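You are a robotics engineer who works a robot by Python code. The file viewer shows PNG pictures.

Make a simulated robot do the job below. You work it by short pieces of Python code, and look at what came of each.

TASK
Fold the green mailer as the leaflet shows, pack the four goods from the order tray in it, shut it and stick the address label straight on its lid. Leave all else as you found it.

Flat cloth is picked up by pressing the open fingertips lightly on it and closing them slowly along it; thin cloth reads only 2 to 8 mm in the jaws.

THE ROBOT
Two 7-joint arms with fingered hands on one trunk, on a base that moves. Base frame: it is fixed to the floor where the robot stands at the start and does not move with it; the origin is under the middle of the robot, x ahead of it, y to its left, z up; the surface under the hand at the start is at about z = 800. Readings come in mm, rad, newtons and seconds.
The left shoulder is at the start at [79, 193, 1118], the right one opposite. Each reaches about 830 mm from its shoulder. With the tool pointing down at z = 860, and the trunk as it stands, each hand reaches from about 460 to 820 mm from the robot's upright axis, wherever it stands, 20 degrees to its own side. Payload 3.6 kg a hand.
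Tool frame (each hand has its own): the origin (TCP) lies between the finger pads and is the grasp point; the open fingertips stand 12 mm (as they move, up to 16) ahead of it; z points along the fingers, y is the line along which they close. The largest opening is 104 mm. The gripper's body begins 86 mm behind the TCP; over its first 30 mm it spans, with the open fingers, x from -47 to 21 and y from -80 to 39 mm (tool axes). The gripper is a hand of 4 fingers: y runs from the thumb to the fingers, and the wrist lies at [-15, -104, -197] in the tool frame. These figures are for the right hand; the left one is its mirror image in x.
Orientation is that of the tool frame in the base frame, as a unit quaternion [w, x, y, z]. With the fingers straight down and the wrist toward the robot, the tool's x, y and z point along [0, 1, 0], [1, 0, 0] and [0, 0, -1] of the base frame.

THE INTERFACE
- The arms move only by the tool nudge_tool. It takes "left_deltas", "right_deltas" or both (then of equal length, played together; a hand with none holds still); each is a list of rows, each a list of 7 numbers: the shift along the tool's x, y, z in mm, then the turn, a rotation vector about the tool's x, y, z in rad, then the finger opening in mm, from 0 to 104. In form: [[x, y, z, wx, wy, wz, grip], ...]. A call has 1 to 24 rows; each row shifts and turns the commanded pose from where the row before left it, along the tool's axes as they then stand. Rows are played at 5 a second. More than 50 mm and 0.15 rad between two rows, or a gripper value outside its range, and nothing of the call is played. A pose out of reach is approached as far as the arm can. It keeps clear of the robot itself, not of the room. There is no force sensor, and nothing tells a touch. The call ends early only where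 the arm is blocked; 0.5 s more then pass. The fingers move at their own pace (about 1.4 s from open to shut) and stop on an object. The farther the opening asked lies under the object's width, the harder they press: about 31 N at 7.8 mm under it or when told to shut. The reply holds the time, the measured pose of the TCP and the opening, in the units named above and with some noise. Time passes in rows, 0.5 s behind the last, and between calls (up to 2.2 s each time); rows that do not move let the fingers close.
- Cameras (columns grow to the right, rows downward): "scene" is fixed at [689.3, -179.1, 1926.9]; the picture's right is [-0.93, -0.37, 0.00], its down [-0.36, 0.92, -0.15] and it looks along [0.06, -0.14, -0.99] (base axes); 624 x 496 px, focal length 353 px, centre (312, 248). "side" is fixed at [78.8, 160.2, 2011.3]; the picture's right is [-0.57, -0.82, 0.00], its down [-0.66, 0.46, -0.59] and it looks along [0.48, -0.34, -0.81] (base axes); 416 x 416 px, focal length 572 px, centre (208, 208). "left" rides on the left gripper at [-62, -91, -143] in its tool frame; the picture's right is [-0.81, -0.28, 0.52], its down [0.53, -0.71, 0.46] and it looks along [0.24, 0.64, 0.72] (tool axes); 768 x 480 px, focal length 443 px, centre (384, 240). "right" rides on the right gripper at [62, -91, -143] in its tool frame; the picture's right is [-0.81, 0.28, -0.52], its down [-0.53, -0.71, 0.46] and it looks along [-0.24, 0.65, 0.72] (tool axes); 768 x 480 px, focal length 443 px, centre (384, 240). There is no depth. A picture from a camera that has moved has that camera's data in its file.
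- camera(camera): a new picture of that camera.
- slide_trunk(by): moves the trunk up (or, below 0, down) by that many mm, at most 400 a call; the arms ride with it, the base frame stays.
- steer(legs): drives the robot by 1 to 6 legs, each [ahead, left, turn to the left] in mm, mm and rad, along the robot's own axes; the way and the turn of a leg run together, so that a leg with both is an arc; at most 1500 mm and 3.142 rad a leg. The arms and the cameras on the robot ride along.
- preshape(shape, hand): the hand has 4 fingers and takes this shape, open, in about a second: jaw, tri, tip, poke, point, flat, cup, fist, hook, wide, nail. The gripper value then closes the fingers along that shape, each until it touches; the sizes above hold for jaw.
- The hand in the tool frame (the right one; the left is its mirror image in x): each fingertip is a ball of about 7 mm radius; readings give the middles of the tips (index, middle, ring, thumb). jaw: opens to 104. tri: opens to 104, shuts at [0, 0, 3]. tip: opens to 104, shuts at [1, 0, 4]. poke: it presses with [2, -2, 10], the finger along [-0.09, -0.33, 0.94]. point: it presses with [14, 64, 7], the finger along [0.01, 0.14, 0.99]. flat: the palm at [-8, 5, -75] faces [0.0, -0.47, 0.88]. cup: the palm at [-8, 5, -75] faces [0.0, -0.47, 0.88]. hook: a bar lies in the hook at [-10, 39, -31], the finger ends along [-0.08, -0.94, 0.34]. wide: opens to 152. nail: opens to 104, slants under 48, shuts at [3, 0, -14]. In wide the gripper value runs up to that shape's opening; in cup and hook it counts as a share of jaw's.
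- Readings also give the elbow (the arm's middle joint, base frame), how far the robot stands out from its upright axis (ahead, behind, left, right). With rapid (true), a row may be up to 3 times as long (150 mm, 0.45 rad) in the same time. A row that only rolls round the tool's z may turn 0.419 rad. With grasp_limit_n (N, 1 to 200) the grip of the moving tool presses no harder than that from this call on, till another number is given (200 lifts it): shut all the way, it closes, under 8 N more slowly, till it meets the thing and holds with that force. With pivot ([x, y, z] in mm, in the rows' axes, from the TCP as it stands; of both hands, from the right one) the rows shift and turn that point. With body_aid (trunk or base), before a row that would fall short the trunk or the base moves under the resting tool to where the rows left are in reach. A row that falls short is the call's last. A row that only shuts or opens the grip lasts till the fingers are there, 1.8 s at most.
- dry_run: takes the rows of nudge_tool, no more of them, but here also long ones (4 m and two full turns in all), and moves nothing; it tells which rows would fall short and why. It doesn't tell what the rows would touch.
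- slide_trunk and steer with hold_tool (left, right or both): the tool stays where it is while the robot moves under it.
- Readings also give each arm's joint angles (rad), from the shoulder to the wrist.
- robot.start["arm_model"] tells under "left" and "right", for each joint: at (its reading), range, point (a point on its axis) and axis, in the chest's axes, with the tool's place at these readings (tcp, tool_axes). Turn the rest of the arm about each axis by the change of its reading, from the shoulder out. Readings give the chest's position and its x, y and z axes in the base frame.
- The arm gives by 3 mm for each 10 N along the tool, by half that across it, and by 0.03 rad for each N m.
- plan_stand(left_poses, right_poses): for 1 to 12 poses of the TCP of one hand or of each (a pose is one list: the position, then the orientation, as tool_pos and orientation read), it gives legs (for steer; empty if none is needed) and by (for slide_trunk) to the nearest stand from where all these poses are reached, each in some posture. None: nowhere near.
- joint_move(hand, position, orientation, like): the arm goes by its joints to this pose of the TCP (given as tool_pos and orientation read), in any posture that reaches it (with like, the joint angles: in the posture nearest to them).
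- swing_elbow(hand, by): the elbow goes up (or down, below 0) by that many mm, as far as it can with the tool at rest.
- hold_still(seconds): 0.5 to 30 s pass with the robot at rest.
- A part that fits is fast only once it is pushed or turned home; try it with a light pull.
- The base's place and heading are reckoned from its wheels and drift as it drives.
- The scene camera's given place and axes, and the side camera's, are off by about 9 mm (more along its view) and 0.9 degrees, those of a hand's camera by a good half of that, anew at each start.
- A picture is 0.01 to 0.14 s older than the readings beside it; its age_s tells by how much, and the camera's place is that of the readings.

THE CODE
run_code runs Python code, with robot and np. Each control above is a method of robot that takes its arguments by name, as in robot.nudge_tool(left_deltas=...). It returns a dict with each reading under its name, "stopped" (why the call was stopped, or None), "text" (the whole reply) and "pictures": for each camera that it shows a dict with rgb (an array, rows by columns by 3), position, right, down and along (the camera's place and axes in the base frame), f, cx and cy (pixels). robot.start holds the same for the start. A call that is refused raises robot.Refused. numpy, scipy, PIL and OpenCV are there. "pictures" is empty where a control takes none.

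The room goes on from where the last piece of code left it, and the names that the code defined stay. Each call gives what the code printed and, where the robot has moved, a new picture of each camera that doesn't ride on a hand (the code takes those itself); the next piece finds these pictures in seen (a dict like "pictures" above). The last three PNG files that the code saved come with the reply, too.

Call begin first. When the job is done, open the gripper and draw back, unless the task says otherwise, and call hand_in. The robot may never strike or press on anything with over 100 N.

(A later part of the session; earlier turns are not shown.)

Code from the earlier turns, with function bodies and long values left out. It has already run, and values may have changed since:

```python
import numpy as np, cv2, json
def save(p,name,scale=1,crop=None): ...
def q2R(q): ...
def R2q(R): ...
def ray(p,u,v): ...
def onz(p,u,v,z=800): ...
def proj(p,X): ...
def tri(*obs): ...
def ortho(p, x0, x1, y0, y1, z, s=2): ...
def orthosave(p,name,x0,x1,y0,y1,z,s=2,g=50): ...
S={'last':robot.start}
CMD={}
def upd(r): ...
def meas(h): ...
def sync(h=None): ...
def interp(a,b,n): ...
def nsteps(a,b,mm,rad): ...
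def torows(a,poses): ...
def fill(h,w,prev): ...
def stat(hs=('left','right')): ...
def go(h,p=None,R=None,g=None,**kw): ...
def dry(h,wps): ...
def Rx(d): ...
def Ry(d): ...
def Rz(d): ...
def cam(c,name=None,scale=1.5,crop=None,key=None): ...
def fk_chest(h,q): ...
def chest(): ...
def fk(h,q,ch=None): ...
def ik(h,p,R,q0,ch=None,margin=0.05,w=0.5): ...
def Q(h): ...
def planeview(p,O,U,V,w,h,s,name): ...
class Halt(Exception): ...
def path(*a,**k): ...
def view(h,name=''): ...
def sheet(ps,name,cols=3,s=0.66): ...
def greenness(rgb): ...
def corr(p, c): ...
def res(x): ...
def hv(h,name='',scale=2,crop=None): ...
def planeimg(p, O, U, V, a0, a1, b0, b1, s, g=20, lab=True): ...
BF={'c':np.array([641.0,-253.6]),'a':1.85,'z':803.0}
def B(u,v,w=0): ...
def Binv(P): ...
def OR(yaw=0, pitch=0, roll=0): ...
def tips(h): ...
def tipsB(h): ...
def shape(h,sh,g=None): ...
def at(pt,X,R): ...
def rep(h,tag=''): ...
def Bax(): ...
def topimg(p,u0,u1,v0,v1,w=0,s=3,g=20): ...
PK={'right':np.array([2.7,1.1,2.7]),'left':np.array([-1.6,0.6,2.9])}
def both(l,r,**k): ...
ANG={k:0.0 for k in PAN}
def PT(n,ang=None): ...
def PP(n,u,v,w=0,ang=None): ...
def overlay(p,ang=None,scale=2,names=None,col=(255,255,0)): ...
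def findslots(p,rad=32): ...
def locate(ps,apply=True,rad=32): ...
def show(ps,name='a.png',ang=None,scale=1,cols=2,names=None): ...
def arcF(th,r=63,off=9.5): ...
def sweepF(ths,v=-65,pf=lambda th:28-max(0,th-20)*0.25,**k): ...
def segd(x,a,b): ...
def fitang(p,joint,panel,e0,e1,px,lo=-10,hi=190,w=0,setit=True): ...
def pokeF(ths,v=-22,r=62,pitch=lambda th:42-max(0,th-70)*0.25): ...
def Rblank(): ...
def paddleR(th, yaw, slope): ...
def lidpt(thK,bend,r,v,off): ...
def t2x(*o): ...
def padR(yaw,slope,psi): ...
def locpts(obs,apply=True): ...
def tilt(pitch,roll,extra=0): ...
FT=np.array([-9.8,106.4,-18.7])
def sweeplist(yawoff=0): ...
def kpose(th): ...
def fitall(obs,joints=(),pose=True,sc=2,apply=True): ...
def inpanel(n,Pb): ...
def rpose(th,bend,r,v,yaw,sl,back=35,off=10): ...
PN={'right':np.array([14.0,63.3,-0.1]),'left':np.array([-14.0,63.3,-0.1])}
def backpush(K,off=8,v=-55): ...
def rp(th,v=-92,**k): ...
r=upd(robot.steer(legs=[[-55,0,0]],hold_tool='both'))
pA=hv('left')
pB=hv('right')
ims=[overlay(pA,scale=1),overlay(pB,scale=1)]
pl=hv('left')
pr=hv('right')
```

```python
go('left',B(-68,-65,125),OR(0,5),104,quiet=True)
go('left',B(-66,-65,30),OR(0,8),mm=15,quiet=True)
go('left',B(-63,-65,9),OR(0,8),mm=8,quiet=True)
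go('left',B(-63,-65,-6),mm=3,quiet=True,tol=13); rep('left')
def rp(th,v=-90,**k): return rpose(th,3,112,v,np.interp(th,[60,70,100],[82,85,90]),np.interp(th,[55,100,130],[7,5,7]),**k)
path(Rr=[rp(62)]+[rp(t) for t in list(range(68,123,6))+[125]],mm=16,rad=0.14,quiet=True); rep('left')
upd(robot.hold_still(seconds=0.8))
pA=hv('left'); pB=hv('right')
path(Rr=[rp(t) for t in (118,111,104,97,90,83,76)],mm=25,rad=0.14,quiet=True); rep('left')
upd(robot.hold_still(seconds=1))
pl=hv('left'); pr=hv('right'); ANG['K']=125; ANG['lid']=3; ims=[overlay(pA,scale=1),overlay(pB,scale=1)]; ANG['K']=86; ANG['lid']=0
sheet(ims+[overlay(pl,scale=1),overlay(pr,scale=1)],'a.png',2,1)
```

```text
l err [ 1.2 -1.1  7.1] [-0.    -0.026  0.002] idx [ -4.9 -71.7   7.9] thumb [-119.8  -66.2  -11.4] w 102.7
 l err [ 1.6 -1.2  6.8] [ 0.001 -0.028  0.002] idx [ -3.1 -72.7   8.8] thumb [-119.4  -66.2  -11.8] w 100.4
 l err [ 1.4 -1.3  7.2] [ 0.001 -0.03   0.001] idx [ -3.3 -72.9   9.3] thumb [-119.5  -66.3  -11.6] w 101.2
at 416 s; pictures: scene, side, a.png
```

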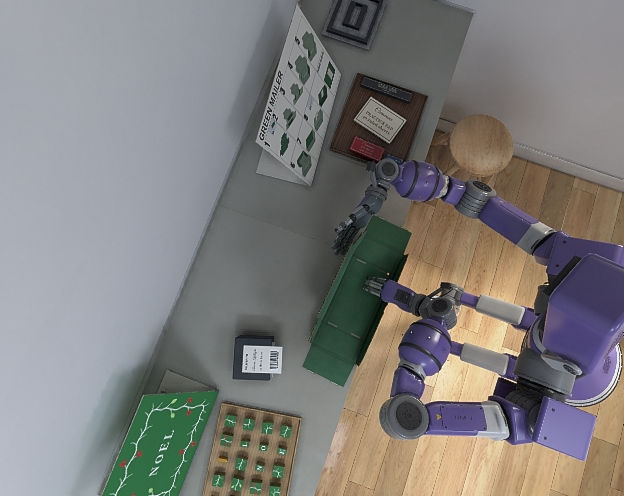

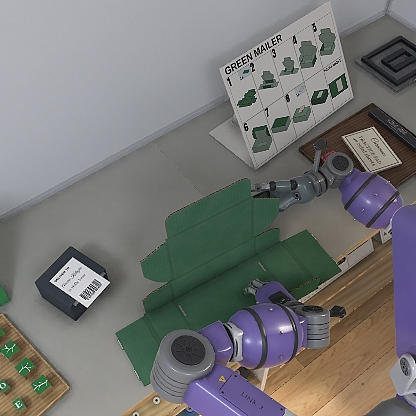

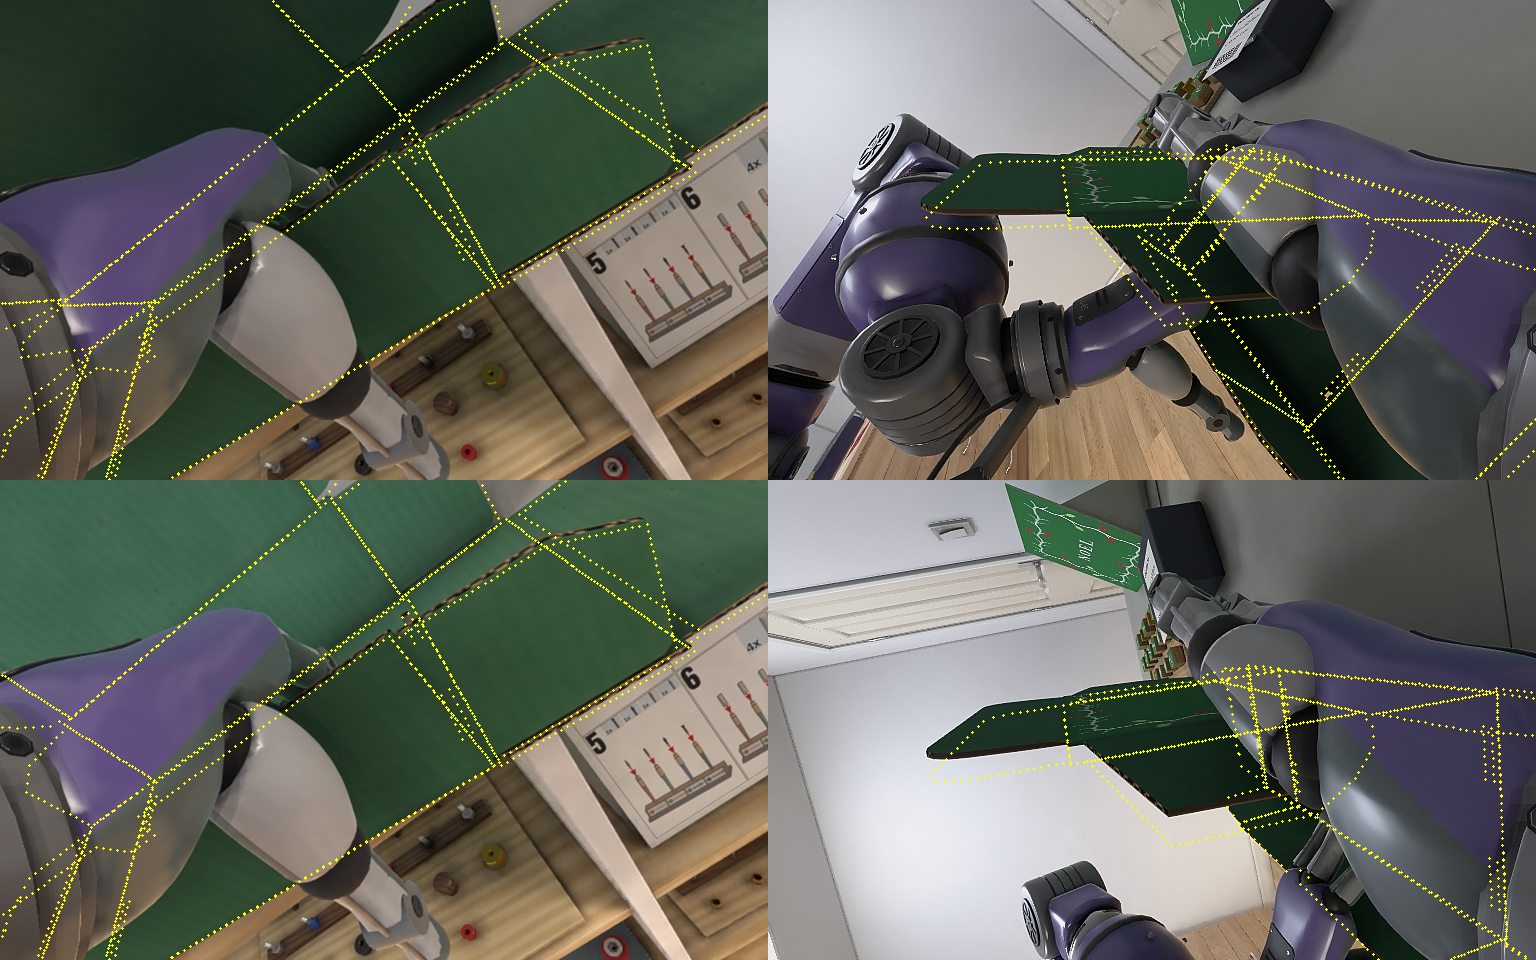

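```python
path(Rr=[rp(74,-150),rpose(76,0,118,-225,74,12)],mm=25,quiet=True)
go('left',CMD['left'][0]+[0,0,14],quiet=True,tol=13)
go('left',B(-75,-60,125),OR(0,5),quiet=True)
go('left',B(-100,170,150),OR(-40,10),quiet=True)
for pos,R in [(B(110,-270,170),padR(66,18,70)),(B(70,-270,190),padR(58,25,110)),(B(30,-270,190),padR(48,32,150))]:
    go('right',at(FT,pos,R),R,quiet=True)
go('right',B(-30,-290,190),OR(25,5),quiet=True)
r=upd(robot.slide_trunk(by=70,hold_tool='both')); print(r['stopped'],r['chest position']); sync()
shape('right','poke',0); shape('left','poke',0)
go('right',B(-50,-230,150),OR(50,8))
ANG.update(K=84.5,lid=0,wR=18,F=90)
pl=hv('left','b.png'); pr=hv('right','c.png'); locate([pl,pr]); show([pl,pr])
```

```text
None [65.1, -312.3, 1133.7]
right pos [ 471.1 -464.6  952.8] err [-1.8  0.2 -0.2] rot err [ 0.002 -0.002  0.001] w 0.0 poke elbow [216.2, -772.8, 1025.9] q [1.347, 1.084, -0.621, 2.243, 1.311, -1.183, 0.175]
blank [ 538.023 -238.051   -3.727] n 4 res [ 0.8  0.2  0.4 -0.5 -0.8  0.3 -0.4 -0. ]
at 434 s; pictures: scene, side, b.png, c.png, a.png
```

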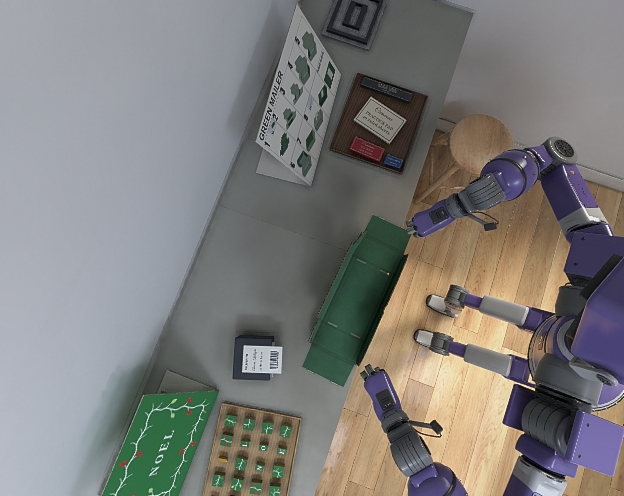

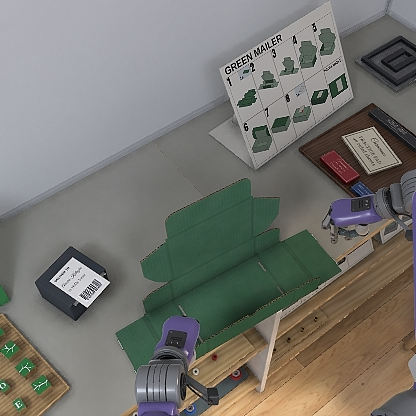

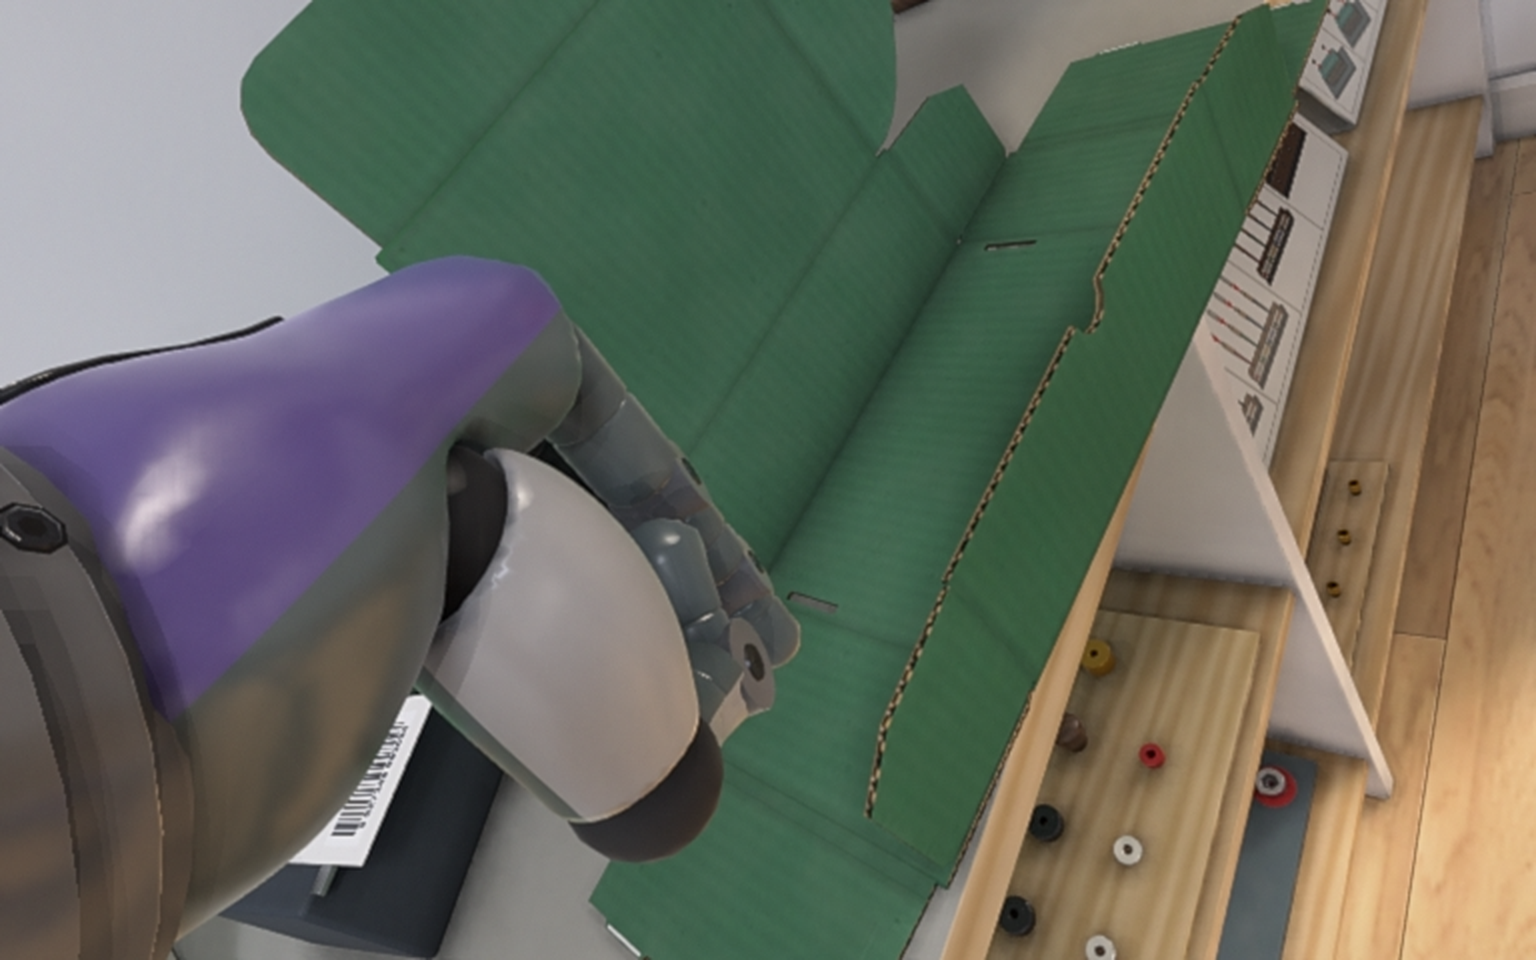

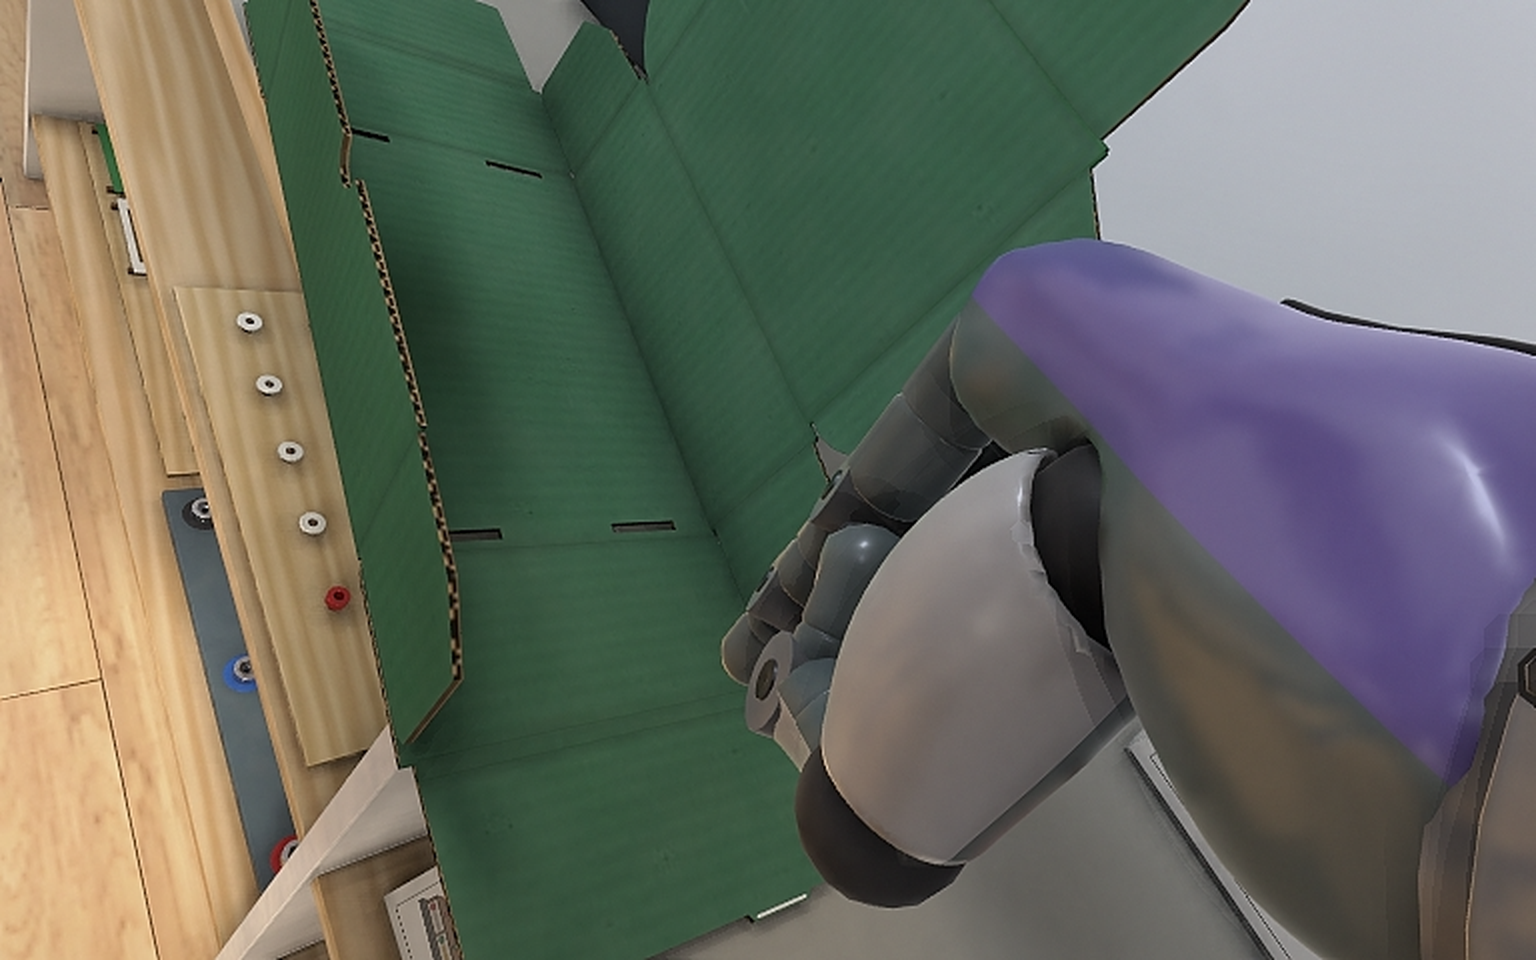

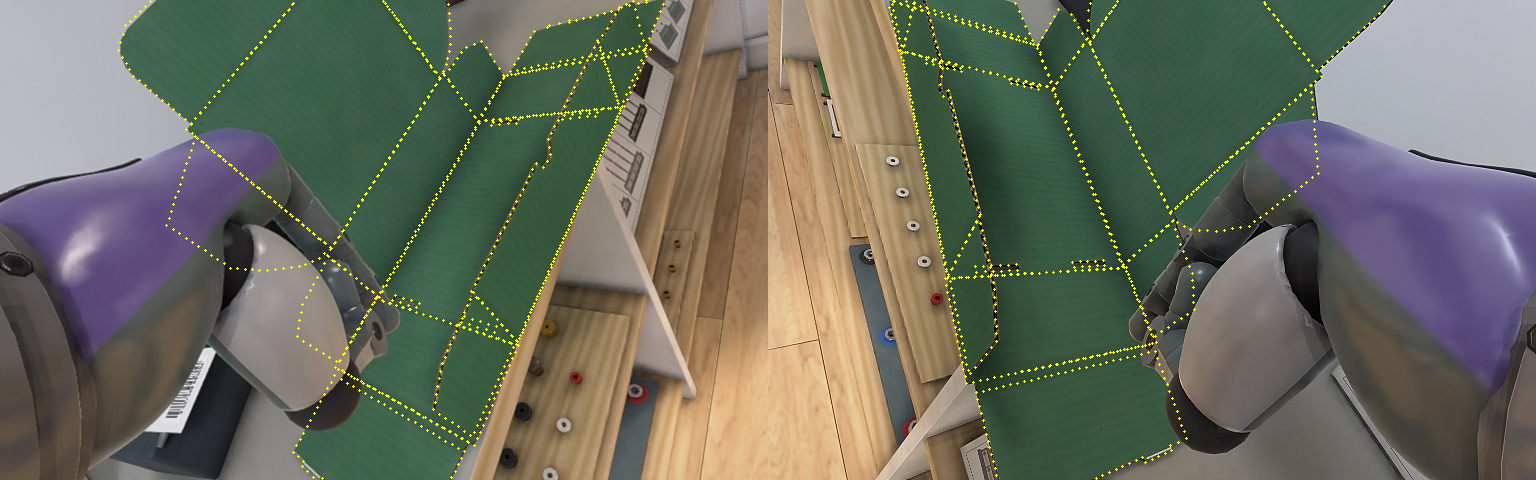

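```python
ANG.update(F=89.5,wR=19)
print(S['last']['right_fingertips'][0],S['last']['left_fingertips'][0])
def hold(h,u=-20,v=35,w=3,yaw=90):
    s_=1 if h=='left' else -1
    if S['last'][h+'_shape']!='jaw': shape(h,'jaw',104)
    go(h,B(u-15,s_*(v+50),135),OR(-s_*(yaw-15),0),104,quiet=True)
    go(h,B(u,s_*v,110),OR(-s_*yaw,0),quiet=True)
    go(h,B(u,s_*v,16),mm=20,quiet=True)
    go(h,B(u,s_*v,w),mm=3,quiet=True,tol=13); rep(h)
def unhold(h,up=120):
    go(h,CMD[h][0]+[0,0,14],quiet=True,tol=13); go(h,CMD[h][0]+[0,0,up],quiet=True)
def earpose(h,ear,phi,yaw,pitch,re=57,hh=53,off=10):
    s_=1 if ear[2]=='L' else -1; sg=-1 if ear[1]=='F' else 1
    an=dict(ANG); an[ear]=phi
    R=OR(-s_*yaw,pitch); return at(PK[h],B(*PP(ear,sg*(76.4+hh),s_*(115+re),-off,an)),R),R
hold('left')
P,R=earpose('right','eFR',-12,55,5); go('right',P+[0,0,50],R,quiet=True); go('right',P,R,mm=12,quiet=True); rep('right')
path(Rr=[earpose('right','eFR',a,55,5) for a in list(range(-4,125,8))+[128]],quiet=True); rep('right'); rep('left')
upd(robot.hold_still(seconds=0.5))
pA=hv('left'); pB=hv('right')
path(Rr=[earpose('right','eFR',a,55,5) for a in (118,108,98,88,78,68)],quiet=True)
upd(robot.hold_still(seconds=0.5))
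pl=hv('left'); pr=hv('right'); ANG['eFR']=128; ims=[overlay(pA,scale=1),overlay(pB,scale=1)]; ANG['eFR']=88
sheet(ims+[overlay(pl,scale=1),overlay(pr,scale=1)],'a.png',2,1)
```

```text
[2.4, 1.3, 3.5] [-2.8, 1.2, 3.0]
 l err [ 0.4 -3.   6.3] [-0.02   0.001 -0.005] idx [-25.9 -27.1   7. ] thumb [-19.3  92.    6.2] w 103.5
 r err [0.5 1.3 0.9] [-0.    -0.005  0.002] idx [ -96.7 -167.5   51.9] thumb [-104.3 -172.6   95.6] w 0.0
 r err [-0.9 -0.9  1.5] [ 0.    -0.01   0.002] idx [-25.6 -85.7  53.2] thumb [-34.6 -93.   96.8] w 0.0
 l err [ 4.8 -0.7  8.2] [-0.024 -0.001  0.007] idx [-20.7 -23.9   9.7] thumb [-15.9  94.4   9.1] w 98.9
at 452 s; pictures: scene, side, a.png
```

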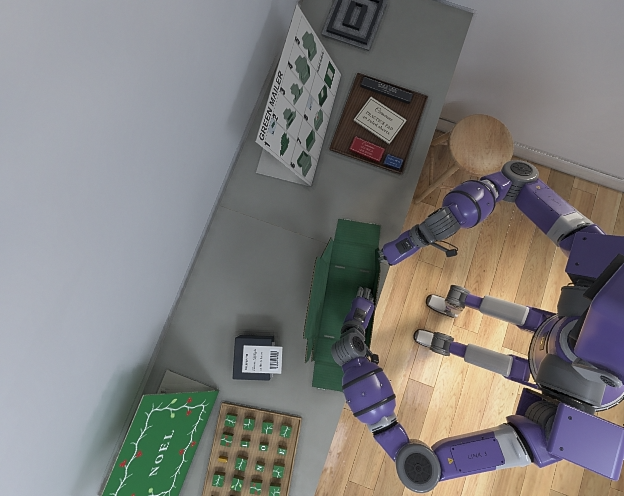

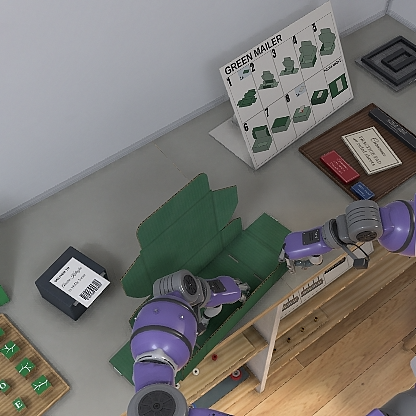

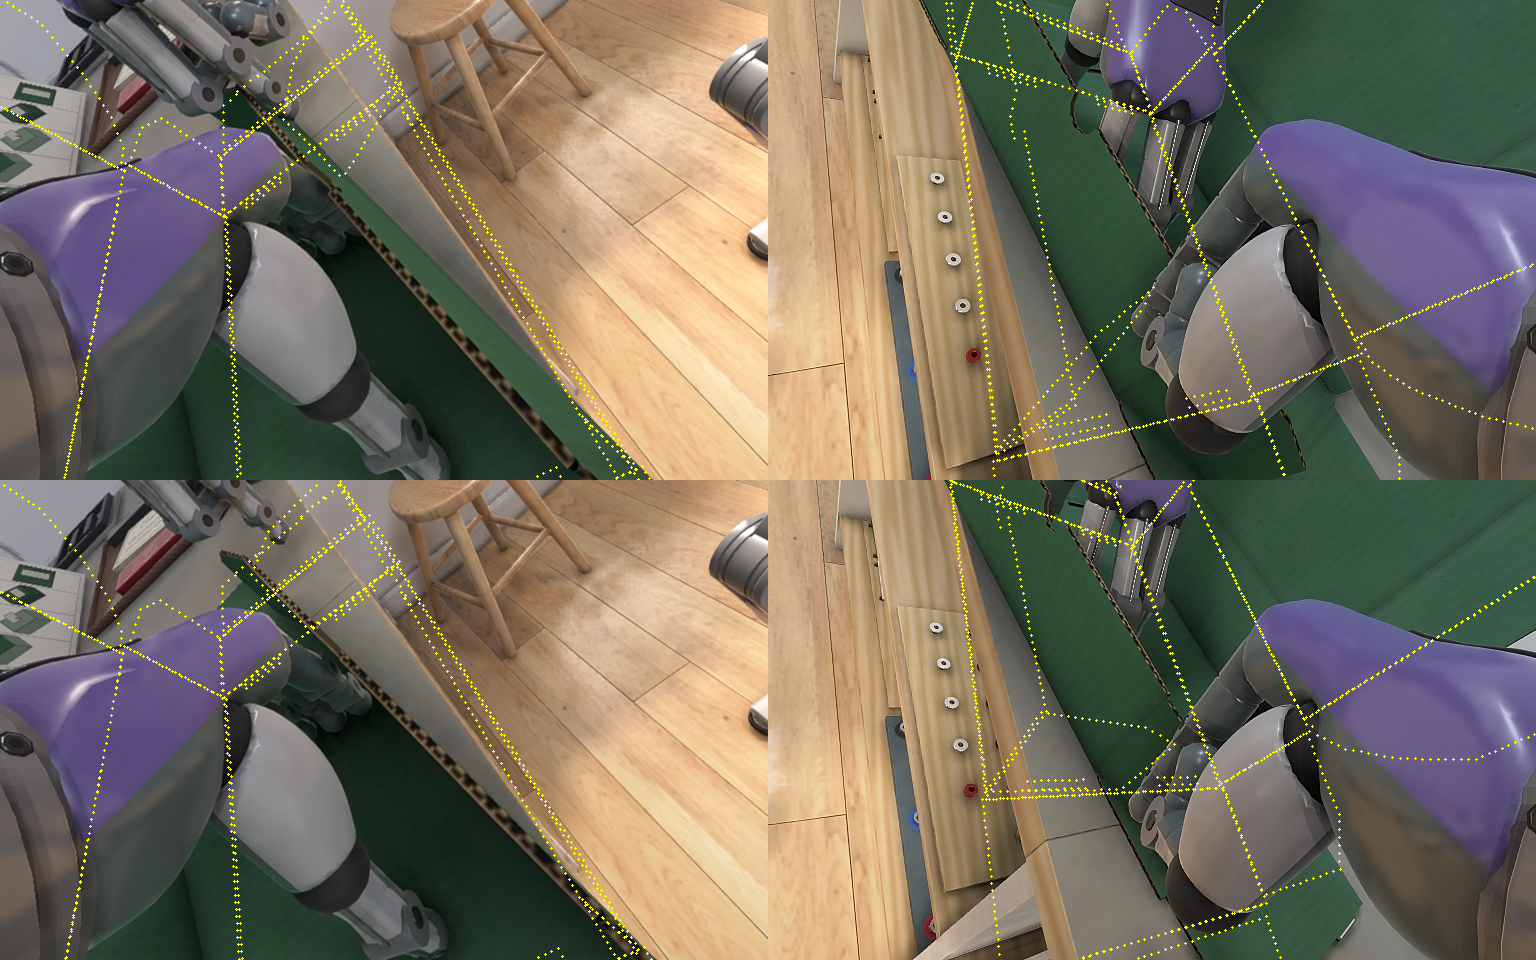

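```python
go('right',CMD['right'][0]+[-15,-10,90],quiet=True)
unhold('left')
go('left',B(-90,130,160),OR(-40,5),quiet=True)
go('right',B(-30,-190,160),OR(55,5),quiet=True)
BF['c']=np.array([546.,-240.]); BF['a']=13; ANG['eFR']=0
pl=hv('left'); pr=hv('right'); locate([pl,pr],rad=60); show([pl,pr])
```

```text
blank [ 565.057 -209.292   12.666] n 3 res [-0.8  0.2 -0.   0.1  0.8 -0.2]
at 462 s; pictures: scene, side, a.png
```

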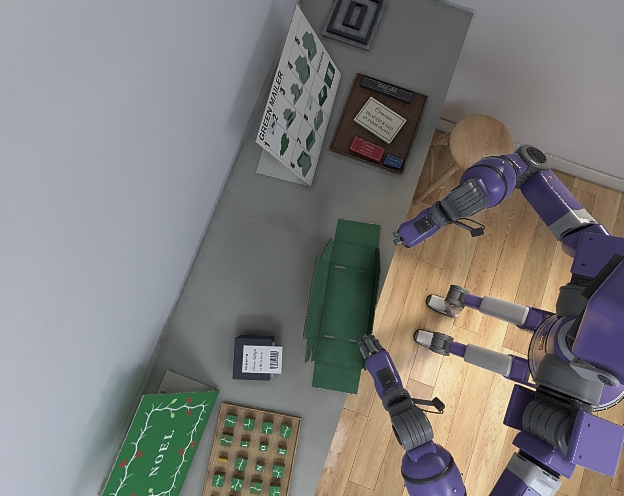

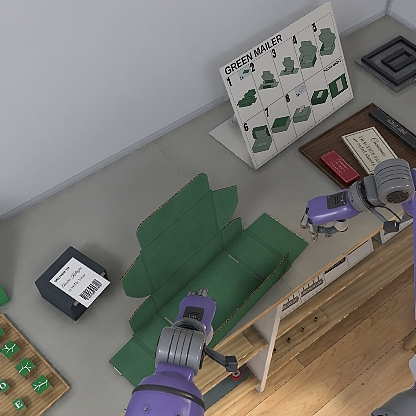

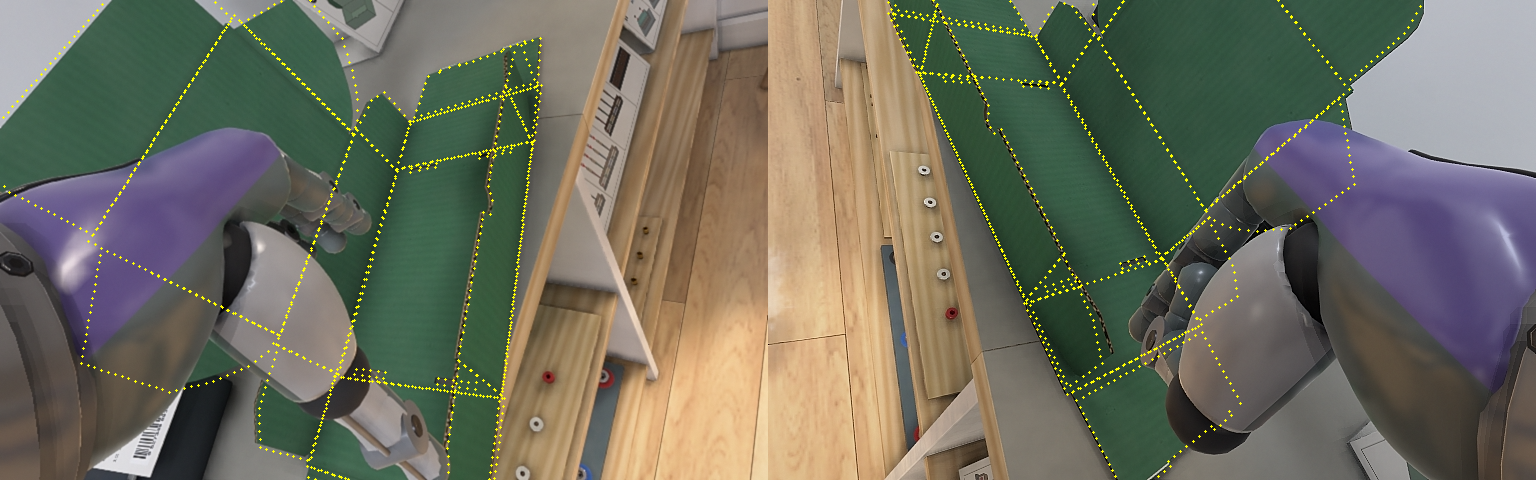

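```python
go('right',B(-30,-260,170),OR(45,5),quiet=True)
shape('left','wide',150); go('left',g=150,quiet=True); print(S['last']['left_fingertips'],S['last']['left_width'])
go('left',B(-25,60,135),OR(-75,0),quiet=True)
go('left',B(-12,8,110),OR(-90,0),quiet=True)
go('left',B(-12,8,8),mm=20,quiet=True); rep('left')
for w in [2,-2,-5,-8,-11]:
    go('left',B(-12,8,w),mm=3,quiet=True,tol=13); rep('left',w); print(tipsB('left')[:,2].round(1))
    if meas('left')[0][2]-CMD['left'][0][2]>3: break
pr=hv('right','a.png')
```

```text
[[-5.9, 81.2, -13.2], [11.0, 83.4, -12.0], [28.1, 81.7, -16.0], [-0.2, -81.9, -15.3]] 151.0
 l err [-0.6 -0.8  1.2] [ 0.003  0.006 -0.001] idx [-18.6 -73.9  22.1] thumb [-12.8  89.2  24.9] w 151.0
2 l err [-0.5 -0.8  0.1] [ 0.002  0.004 -0.001] idx [-18.6 -73.9  15.1] thumb [-12.7  89.2  17.6] w 151.0
[15.1 14.3 17.8 17.6]
-2 l err [-0.1 -1.1  1.8] [ 0.002  0.004 -0.001] idx [-18.2 -74.3  12.8] thumb [-12.4  88.8  15.3] w 151.0
[12.8 12.  15.5 15.3]
-5 l err [ 0.5 -1.7  0.3] [ 0.001  0.006 -0.001] idx [-17.8 -75.    8.3] thumb [-11.9  88.1  10.8] w 151.0
[ 8.3  7.4 10.9 10.8]
-8 l err [-1.  -1.3  1.8] [-0.002  0.002  0.001] idx [-19.  -74.2   7.2] thumb [-13.5  88.9   9. ] w 151.2
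[7.2 7.  9.9 9. ]
-11 l err [-0.4 -2.1  3.5] [-0.01  -0.001  0.001] idx [-18.6 -75.    6.5] thumb [-13.   89.3   6.9] w 151.2
[6.5 6.4 9.3 6.9]
at 471 s; pictures: scene, side, a.png
```

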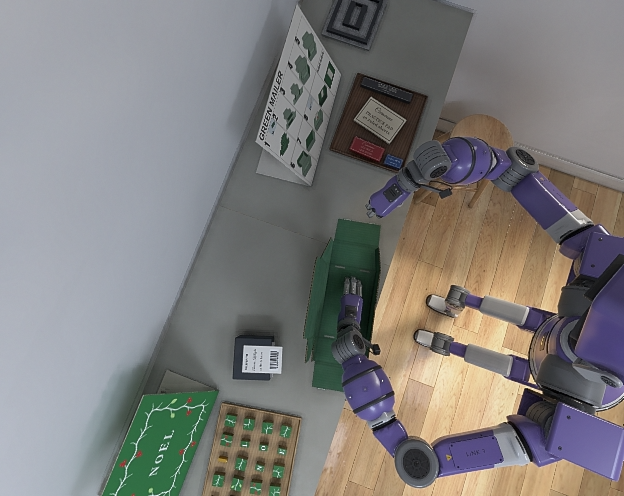

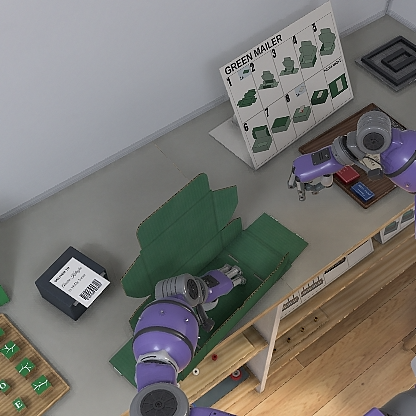

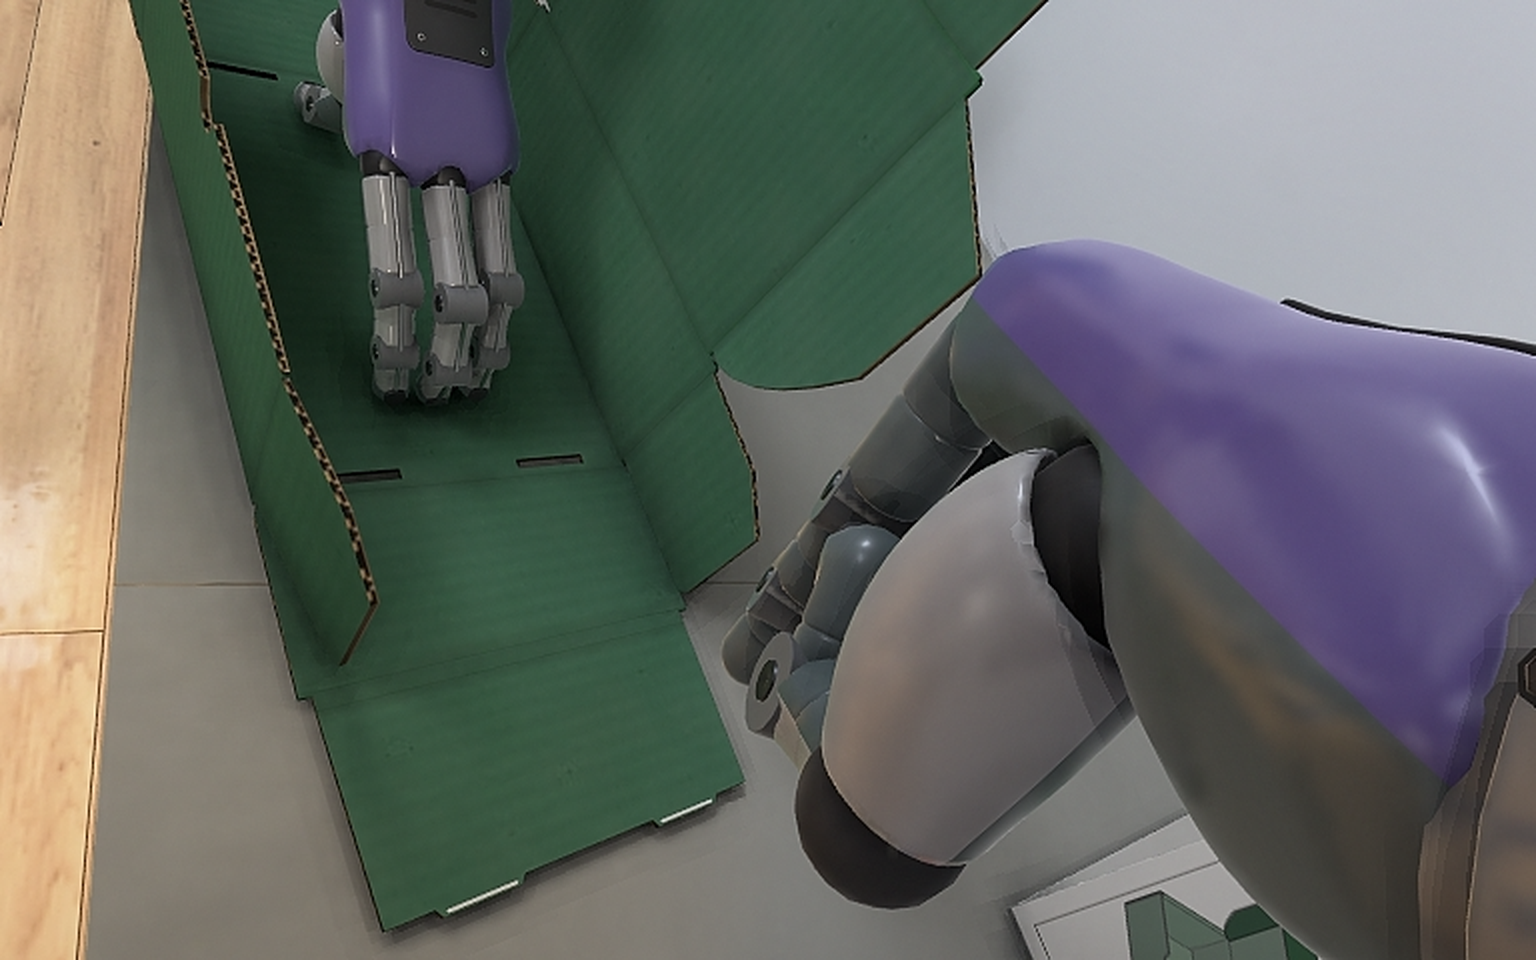

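```python
BF['c']=BF['c']+np.array([-5,-14.]); BF['a']-=4
go('left',B(-12,8,-11),OR(-90,0),mm=3,rad=0.02,quiet=True,tol=13); rep('left')
pr=hv('right'); print(BF); locate([pr],rad=45); show([pr],scale=1.5,cols=1)
```

```text
l err [ 0.6 -0.3  4. ] [-0.01  -0.007  0.009] idx [-16.7 -73.5   7. ] thumb [-12.4  90.9   7.3] w 150.3
{'c': array([ 560.057, -223.292]), 'a': np.float64(8.665637631901973), 'z': 803.0}
blank [ 558.868 -213.68    16.839] n 1 res [-0.  0.]
at 473 s; pictures: scene, side, a.png
```

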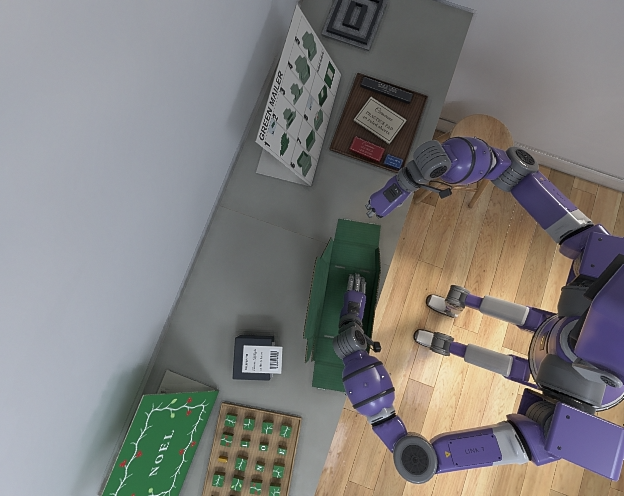

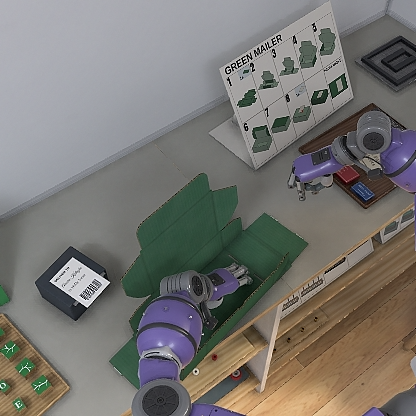

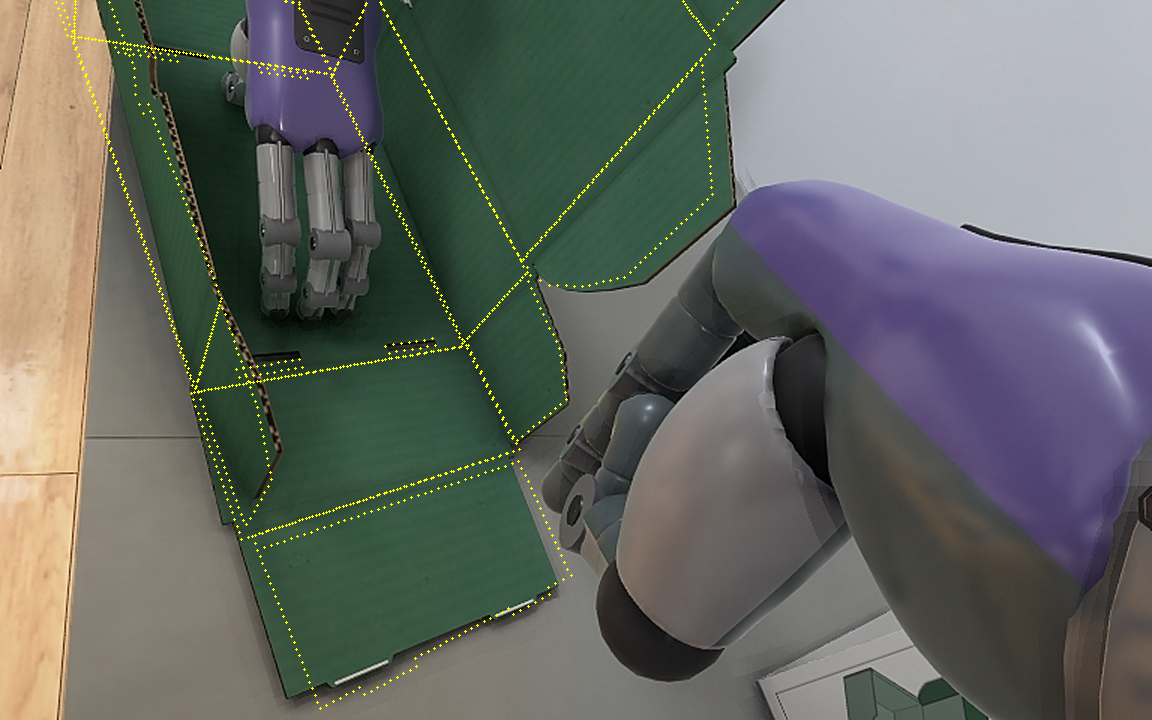

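```python
BF['c']=np.array([565.06,-209.3]); BF['a']=12.67; ANG.update(eFR=10,F=89)
unhold('left',135)
shape('left','jaw',45); shape('right','jaw',45)
both((B(-78,100,130),OR(-8,0)),(B(-78,-85,130),OR(0,0)),quiet=True)
pl=hv('left'); pr=hv('right'); locate([pl,pr],apply=False)
both((B(-78,92,52),OR(-8,0)),(B(-78,-85,52),OR(0,0)),mm=12,quiet=True)
both((None,None,0),(None,None,0),quiet=True); rep('left'); rep('right')
c0=BF['c'].copy(); a0=BF['a']; c1=np.array([540.,-262.]); a1=1.5
L=[];Rr=[]
for t in np.linspace(0.1,1,10):
    BF['c']=c0+(c1-c0)*t; BF['a']=a0+(a1-a0)*t
    L.append((B(-78,92,52),OR(-8,0))); Rr.append((B(-78,-85,52),OR(0,0)))
path(L=L,Rr=Rr,mm=8,quiet=True); rep('left'); rep('right')
both((None,None,45),(None,None,45),quiet=True)
both((B(-78,100,135),),(B(-78,-90,135),),quiet=True)
both((B(-60,150,160),OR(-35,0)),(B(-60,-170,160),OR(35,0)),quiet=True)
pl=hv('left'); pr=hv('right'); locate([pl,pr]); show([pl,pr])
```

```text
blank [ 567.212 -209.632   12.82 ] n 2 res [-0.4  1.8  0.4 -1.8]
 l err [ 1.5 -0.5  1.5] [ 0.006  0.    -0.004] idx [-70.8  83.1  49.4] thumb [-83.8  91.3  51.8] w 1.3
 r err [-0.8  0.9  2. ] [ 0.004 -0.008  0.007] idx [-76.7 -77.5  49.6] thumb [-87.7 -83.3  51.8] w 0.0
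 l err [ 0.2 -1.2  0.6] [-0.    -0.003 -0.003] idx [-71.5  84.1  48.8] thumb [-84.8  92.   50.2] w 0.5
 r err [-1.3  0.6  1. ] [ 0.003 -0.006  0.005] idx [-77.3 -77.9  48.6] thumb [-88.3 -83.7  50.9] w 0.0
blank [ 536.855 -264.772    0.489] n 4 res [-1.  -0.2 -1.1  0.4  1.   0.3  1.1 -0.5]
at 494 s; pictures: scene, side, a.png
```

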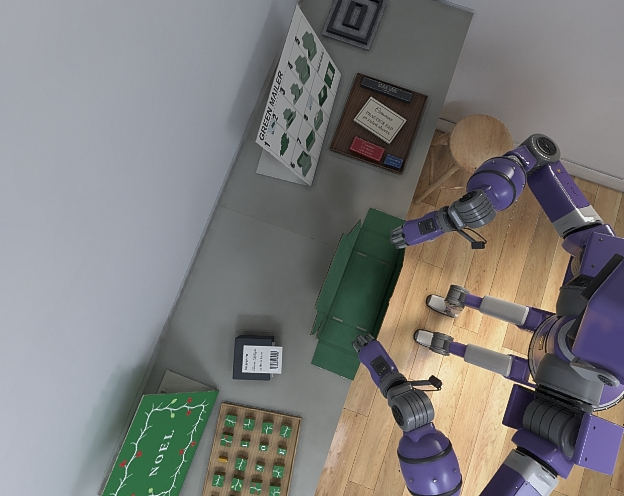

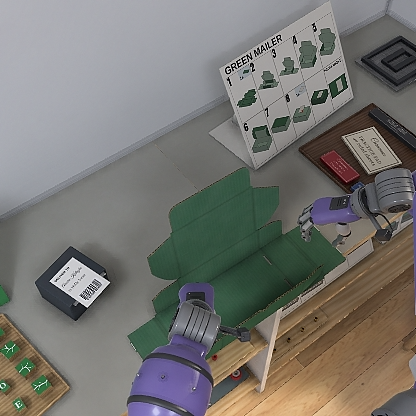

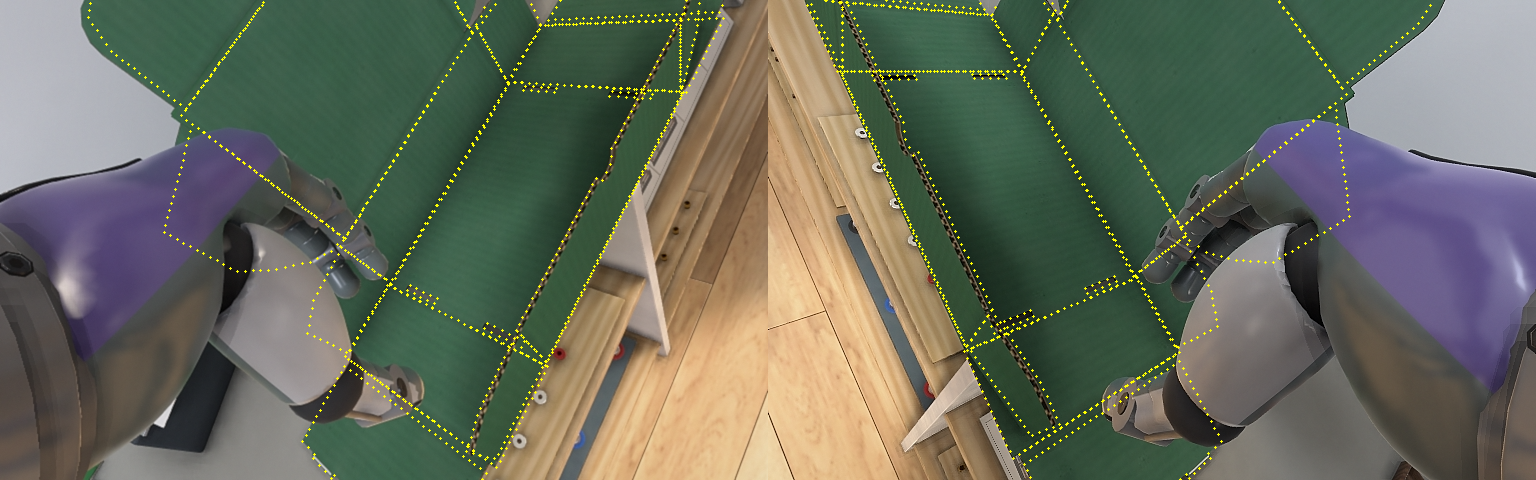

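```python
ANG.update(K=85.5,F=89.5)
def holdw(h,u=-5,v=42,w=-17):
    s_=1 if h=='left' else -1
    if S['last'][h+'_shape']!='wide': shape(h,'wide',150)
    go(h,B(u-20,s_*(v+40),135),OR(-s_*75,0),150,quiet=True)
    go(h,B(u,s_*v,100),OR(-s_*90,0),quiet=True)
    go(h,B(u,s_*v,0),mm=20,quiet=True)
    go(h,B(u,s_*v,w),mm=3,quiet=True,tol=15); rep(h)
def unhold(h,up=120):
    go(h,CMD[h][0]+[0,0,16],quiet=True,tol=15); go(h,CMD[h][0]+[0,0,up],quiet=True)
def earpt(h,ear,phi,yaw,pitch=0,re=60,hh=20,off=9.5):
    s_=1 if ear[2]=='L' else -1; sg=-1 if ear[1]=='F' else 1
    an=dict(ANG); an[ear]=phi
    R=OR(-s_*yaw,pitch); return at(PN[h],B(*PP(ear,sg*(76.4+hh),s_*(115+re),-off,an)),R),R
go('right',B(-60,-260,150),OR(45,0),quiet=True); shape('right','point',0)
holdw('left')
fy=lambda a: np.interp(a,[0,60,128],[45,65,92])
P,R=earpt('right','eFR',-5,fy(0)); go('right',P+[0,0,90],R,quiet=True); go('right',P,R,mm=15,quiet=True); rep('right')
path(Rr=[earpt('right','eFR',a,fy(a)) for a in range(4,61,8)],quiet=True); rep('right'); rep('left')
pl=hv('left'); pr=hv('right'); ANG['eFR']=60; show([pl,pr])
```

```text
l err [-0.6 -1.6  9.8] [-0.014 -0.002 -0.003] idx [-11.1 -40.5   6.7] thumb [ -6.8 124.4   7. ] w 151.1
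 r err [0.5 0.3 1.8] [ 0.003 -0.008 -0.003] idx [ -90.  -173.2   20.4] thumb [-115.5 -193.1   48.1] w 0.0
 r err [-0.4  0.6  2.7] [ 0.005 -0.005 -0.003] idx [ -27.9 -152.3   22.5] thumb [ -46.8 -178.8   49.5] w 95.9
 l err [ 0.  -2.9  9.5] [-0.02  -0.006 -0.007] idx [-10.9 -41.7   6.9] thumb [ -4.3 122.5   5.4] w 150.5
at 510 s; pictures: scene, side, a.png
```

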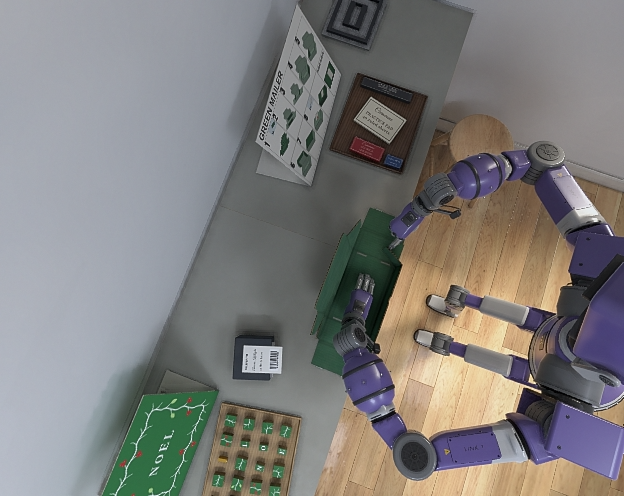

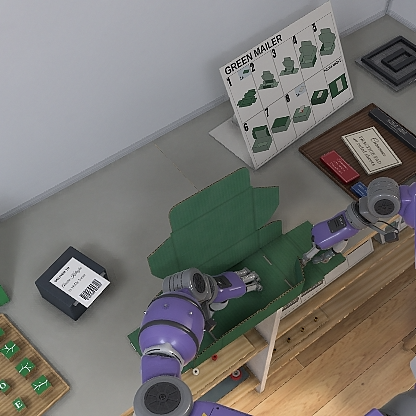

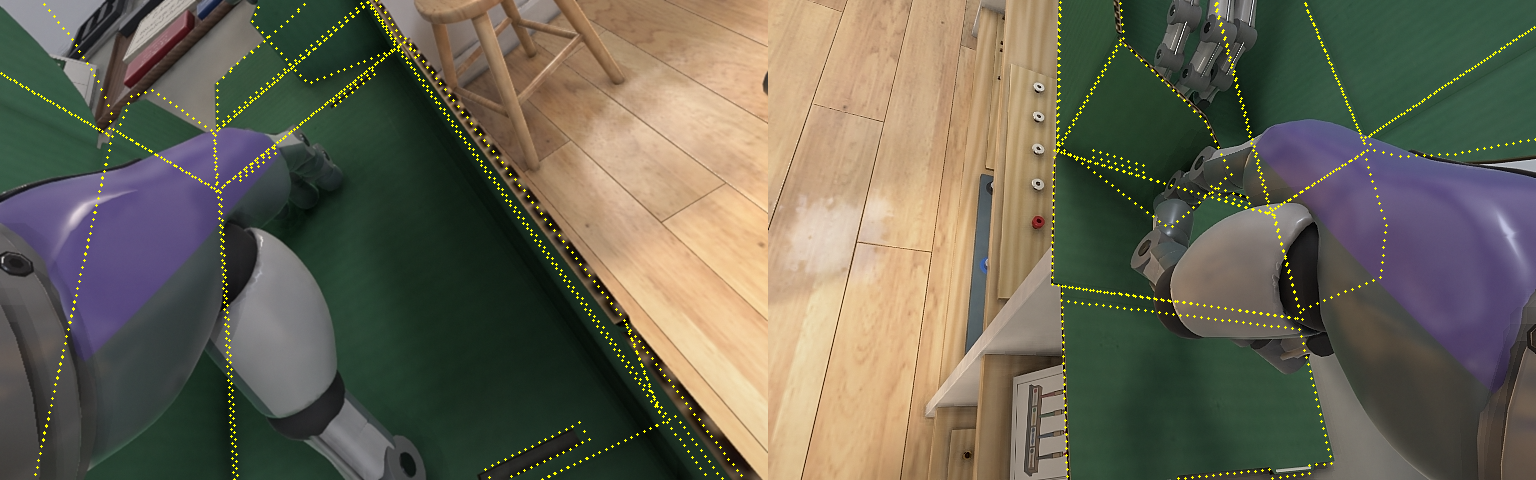

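```python
path(Rr=[earpt('right','eFR',a,fy(a)) for a in list(range(68,125,8))+[128]],quiet=True); rep('right'); rep('left')
upd(robot.hold_still(seconds=0.5))
pA=hv('left'); pB=hv('right')
path(Rr=[earpt('right','eFR',a,fy(a)) for a in (118,108,98,88,78,66)],quiet=True)
upd(robot.hold_still(seconds=0.5))
pl=hv('left'); pr=hv('right'); ANG['eFR']=128; ims=[overlay(pA,scale=1),overlay(pB,scale=1)]; ANG['eFR']=88
sheet(ims+[overlay(pl,scale=1),overlay(pr,scale=1)],'a.png',2,1)
```

```text
r err [-0.8 -0.8  2. ] [ 0.004 -0.01   0.001] idx [-24.9 -85.7  21.7] thumb [ -28.5 -117.6   48.6] w 0.0
 l err [ 0.2 -3.3  9.4] [-0.02  -0.006 -0.007] idx [-10.7 -42.1   6.8] thumb [ -4.1 122.1   5.3] w 150.6
at 515 s; pictures: scene, side, a.png
```

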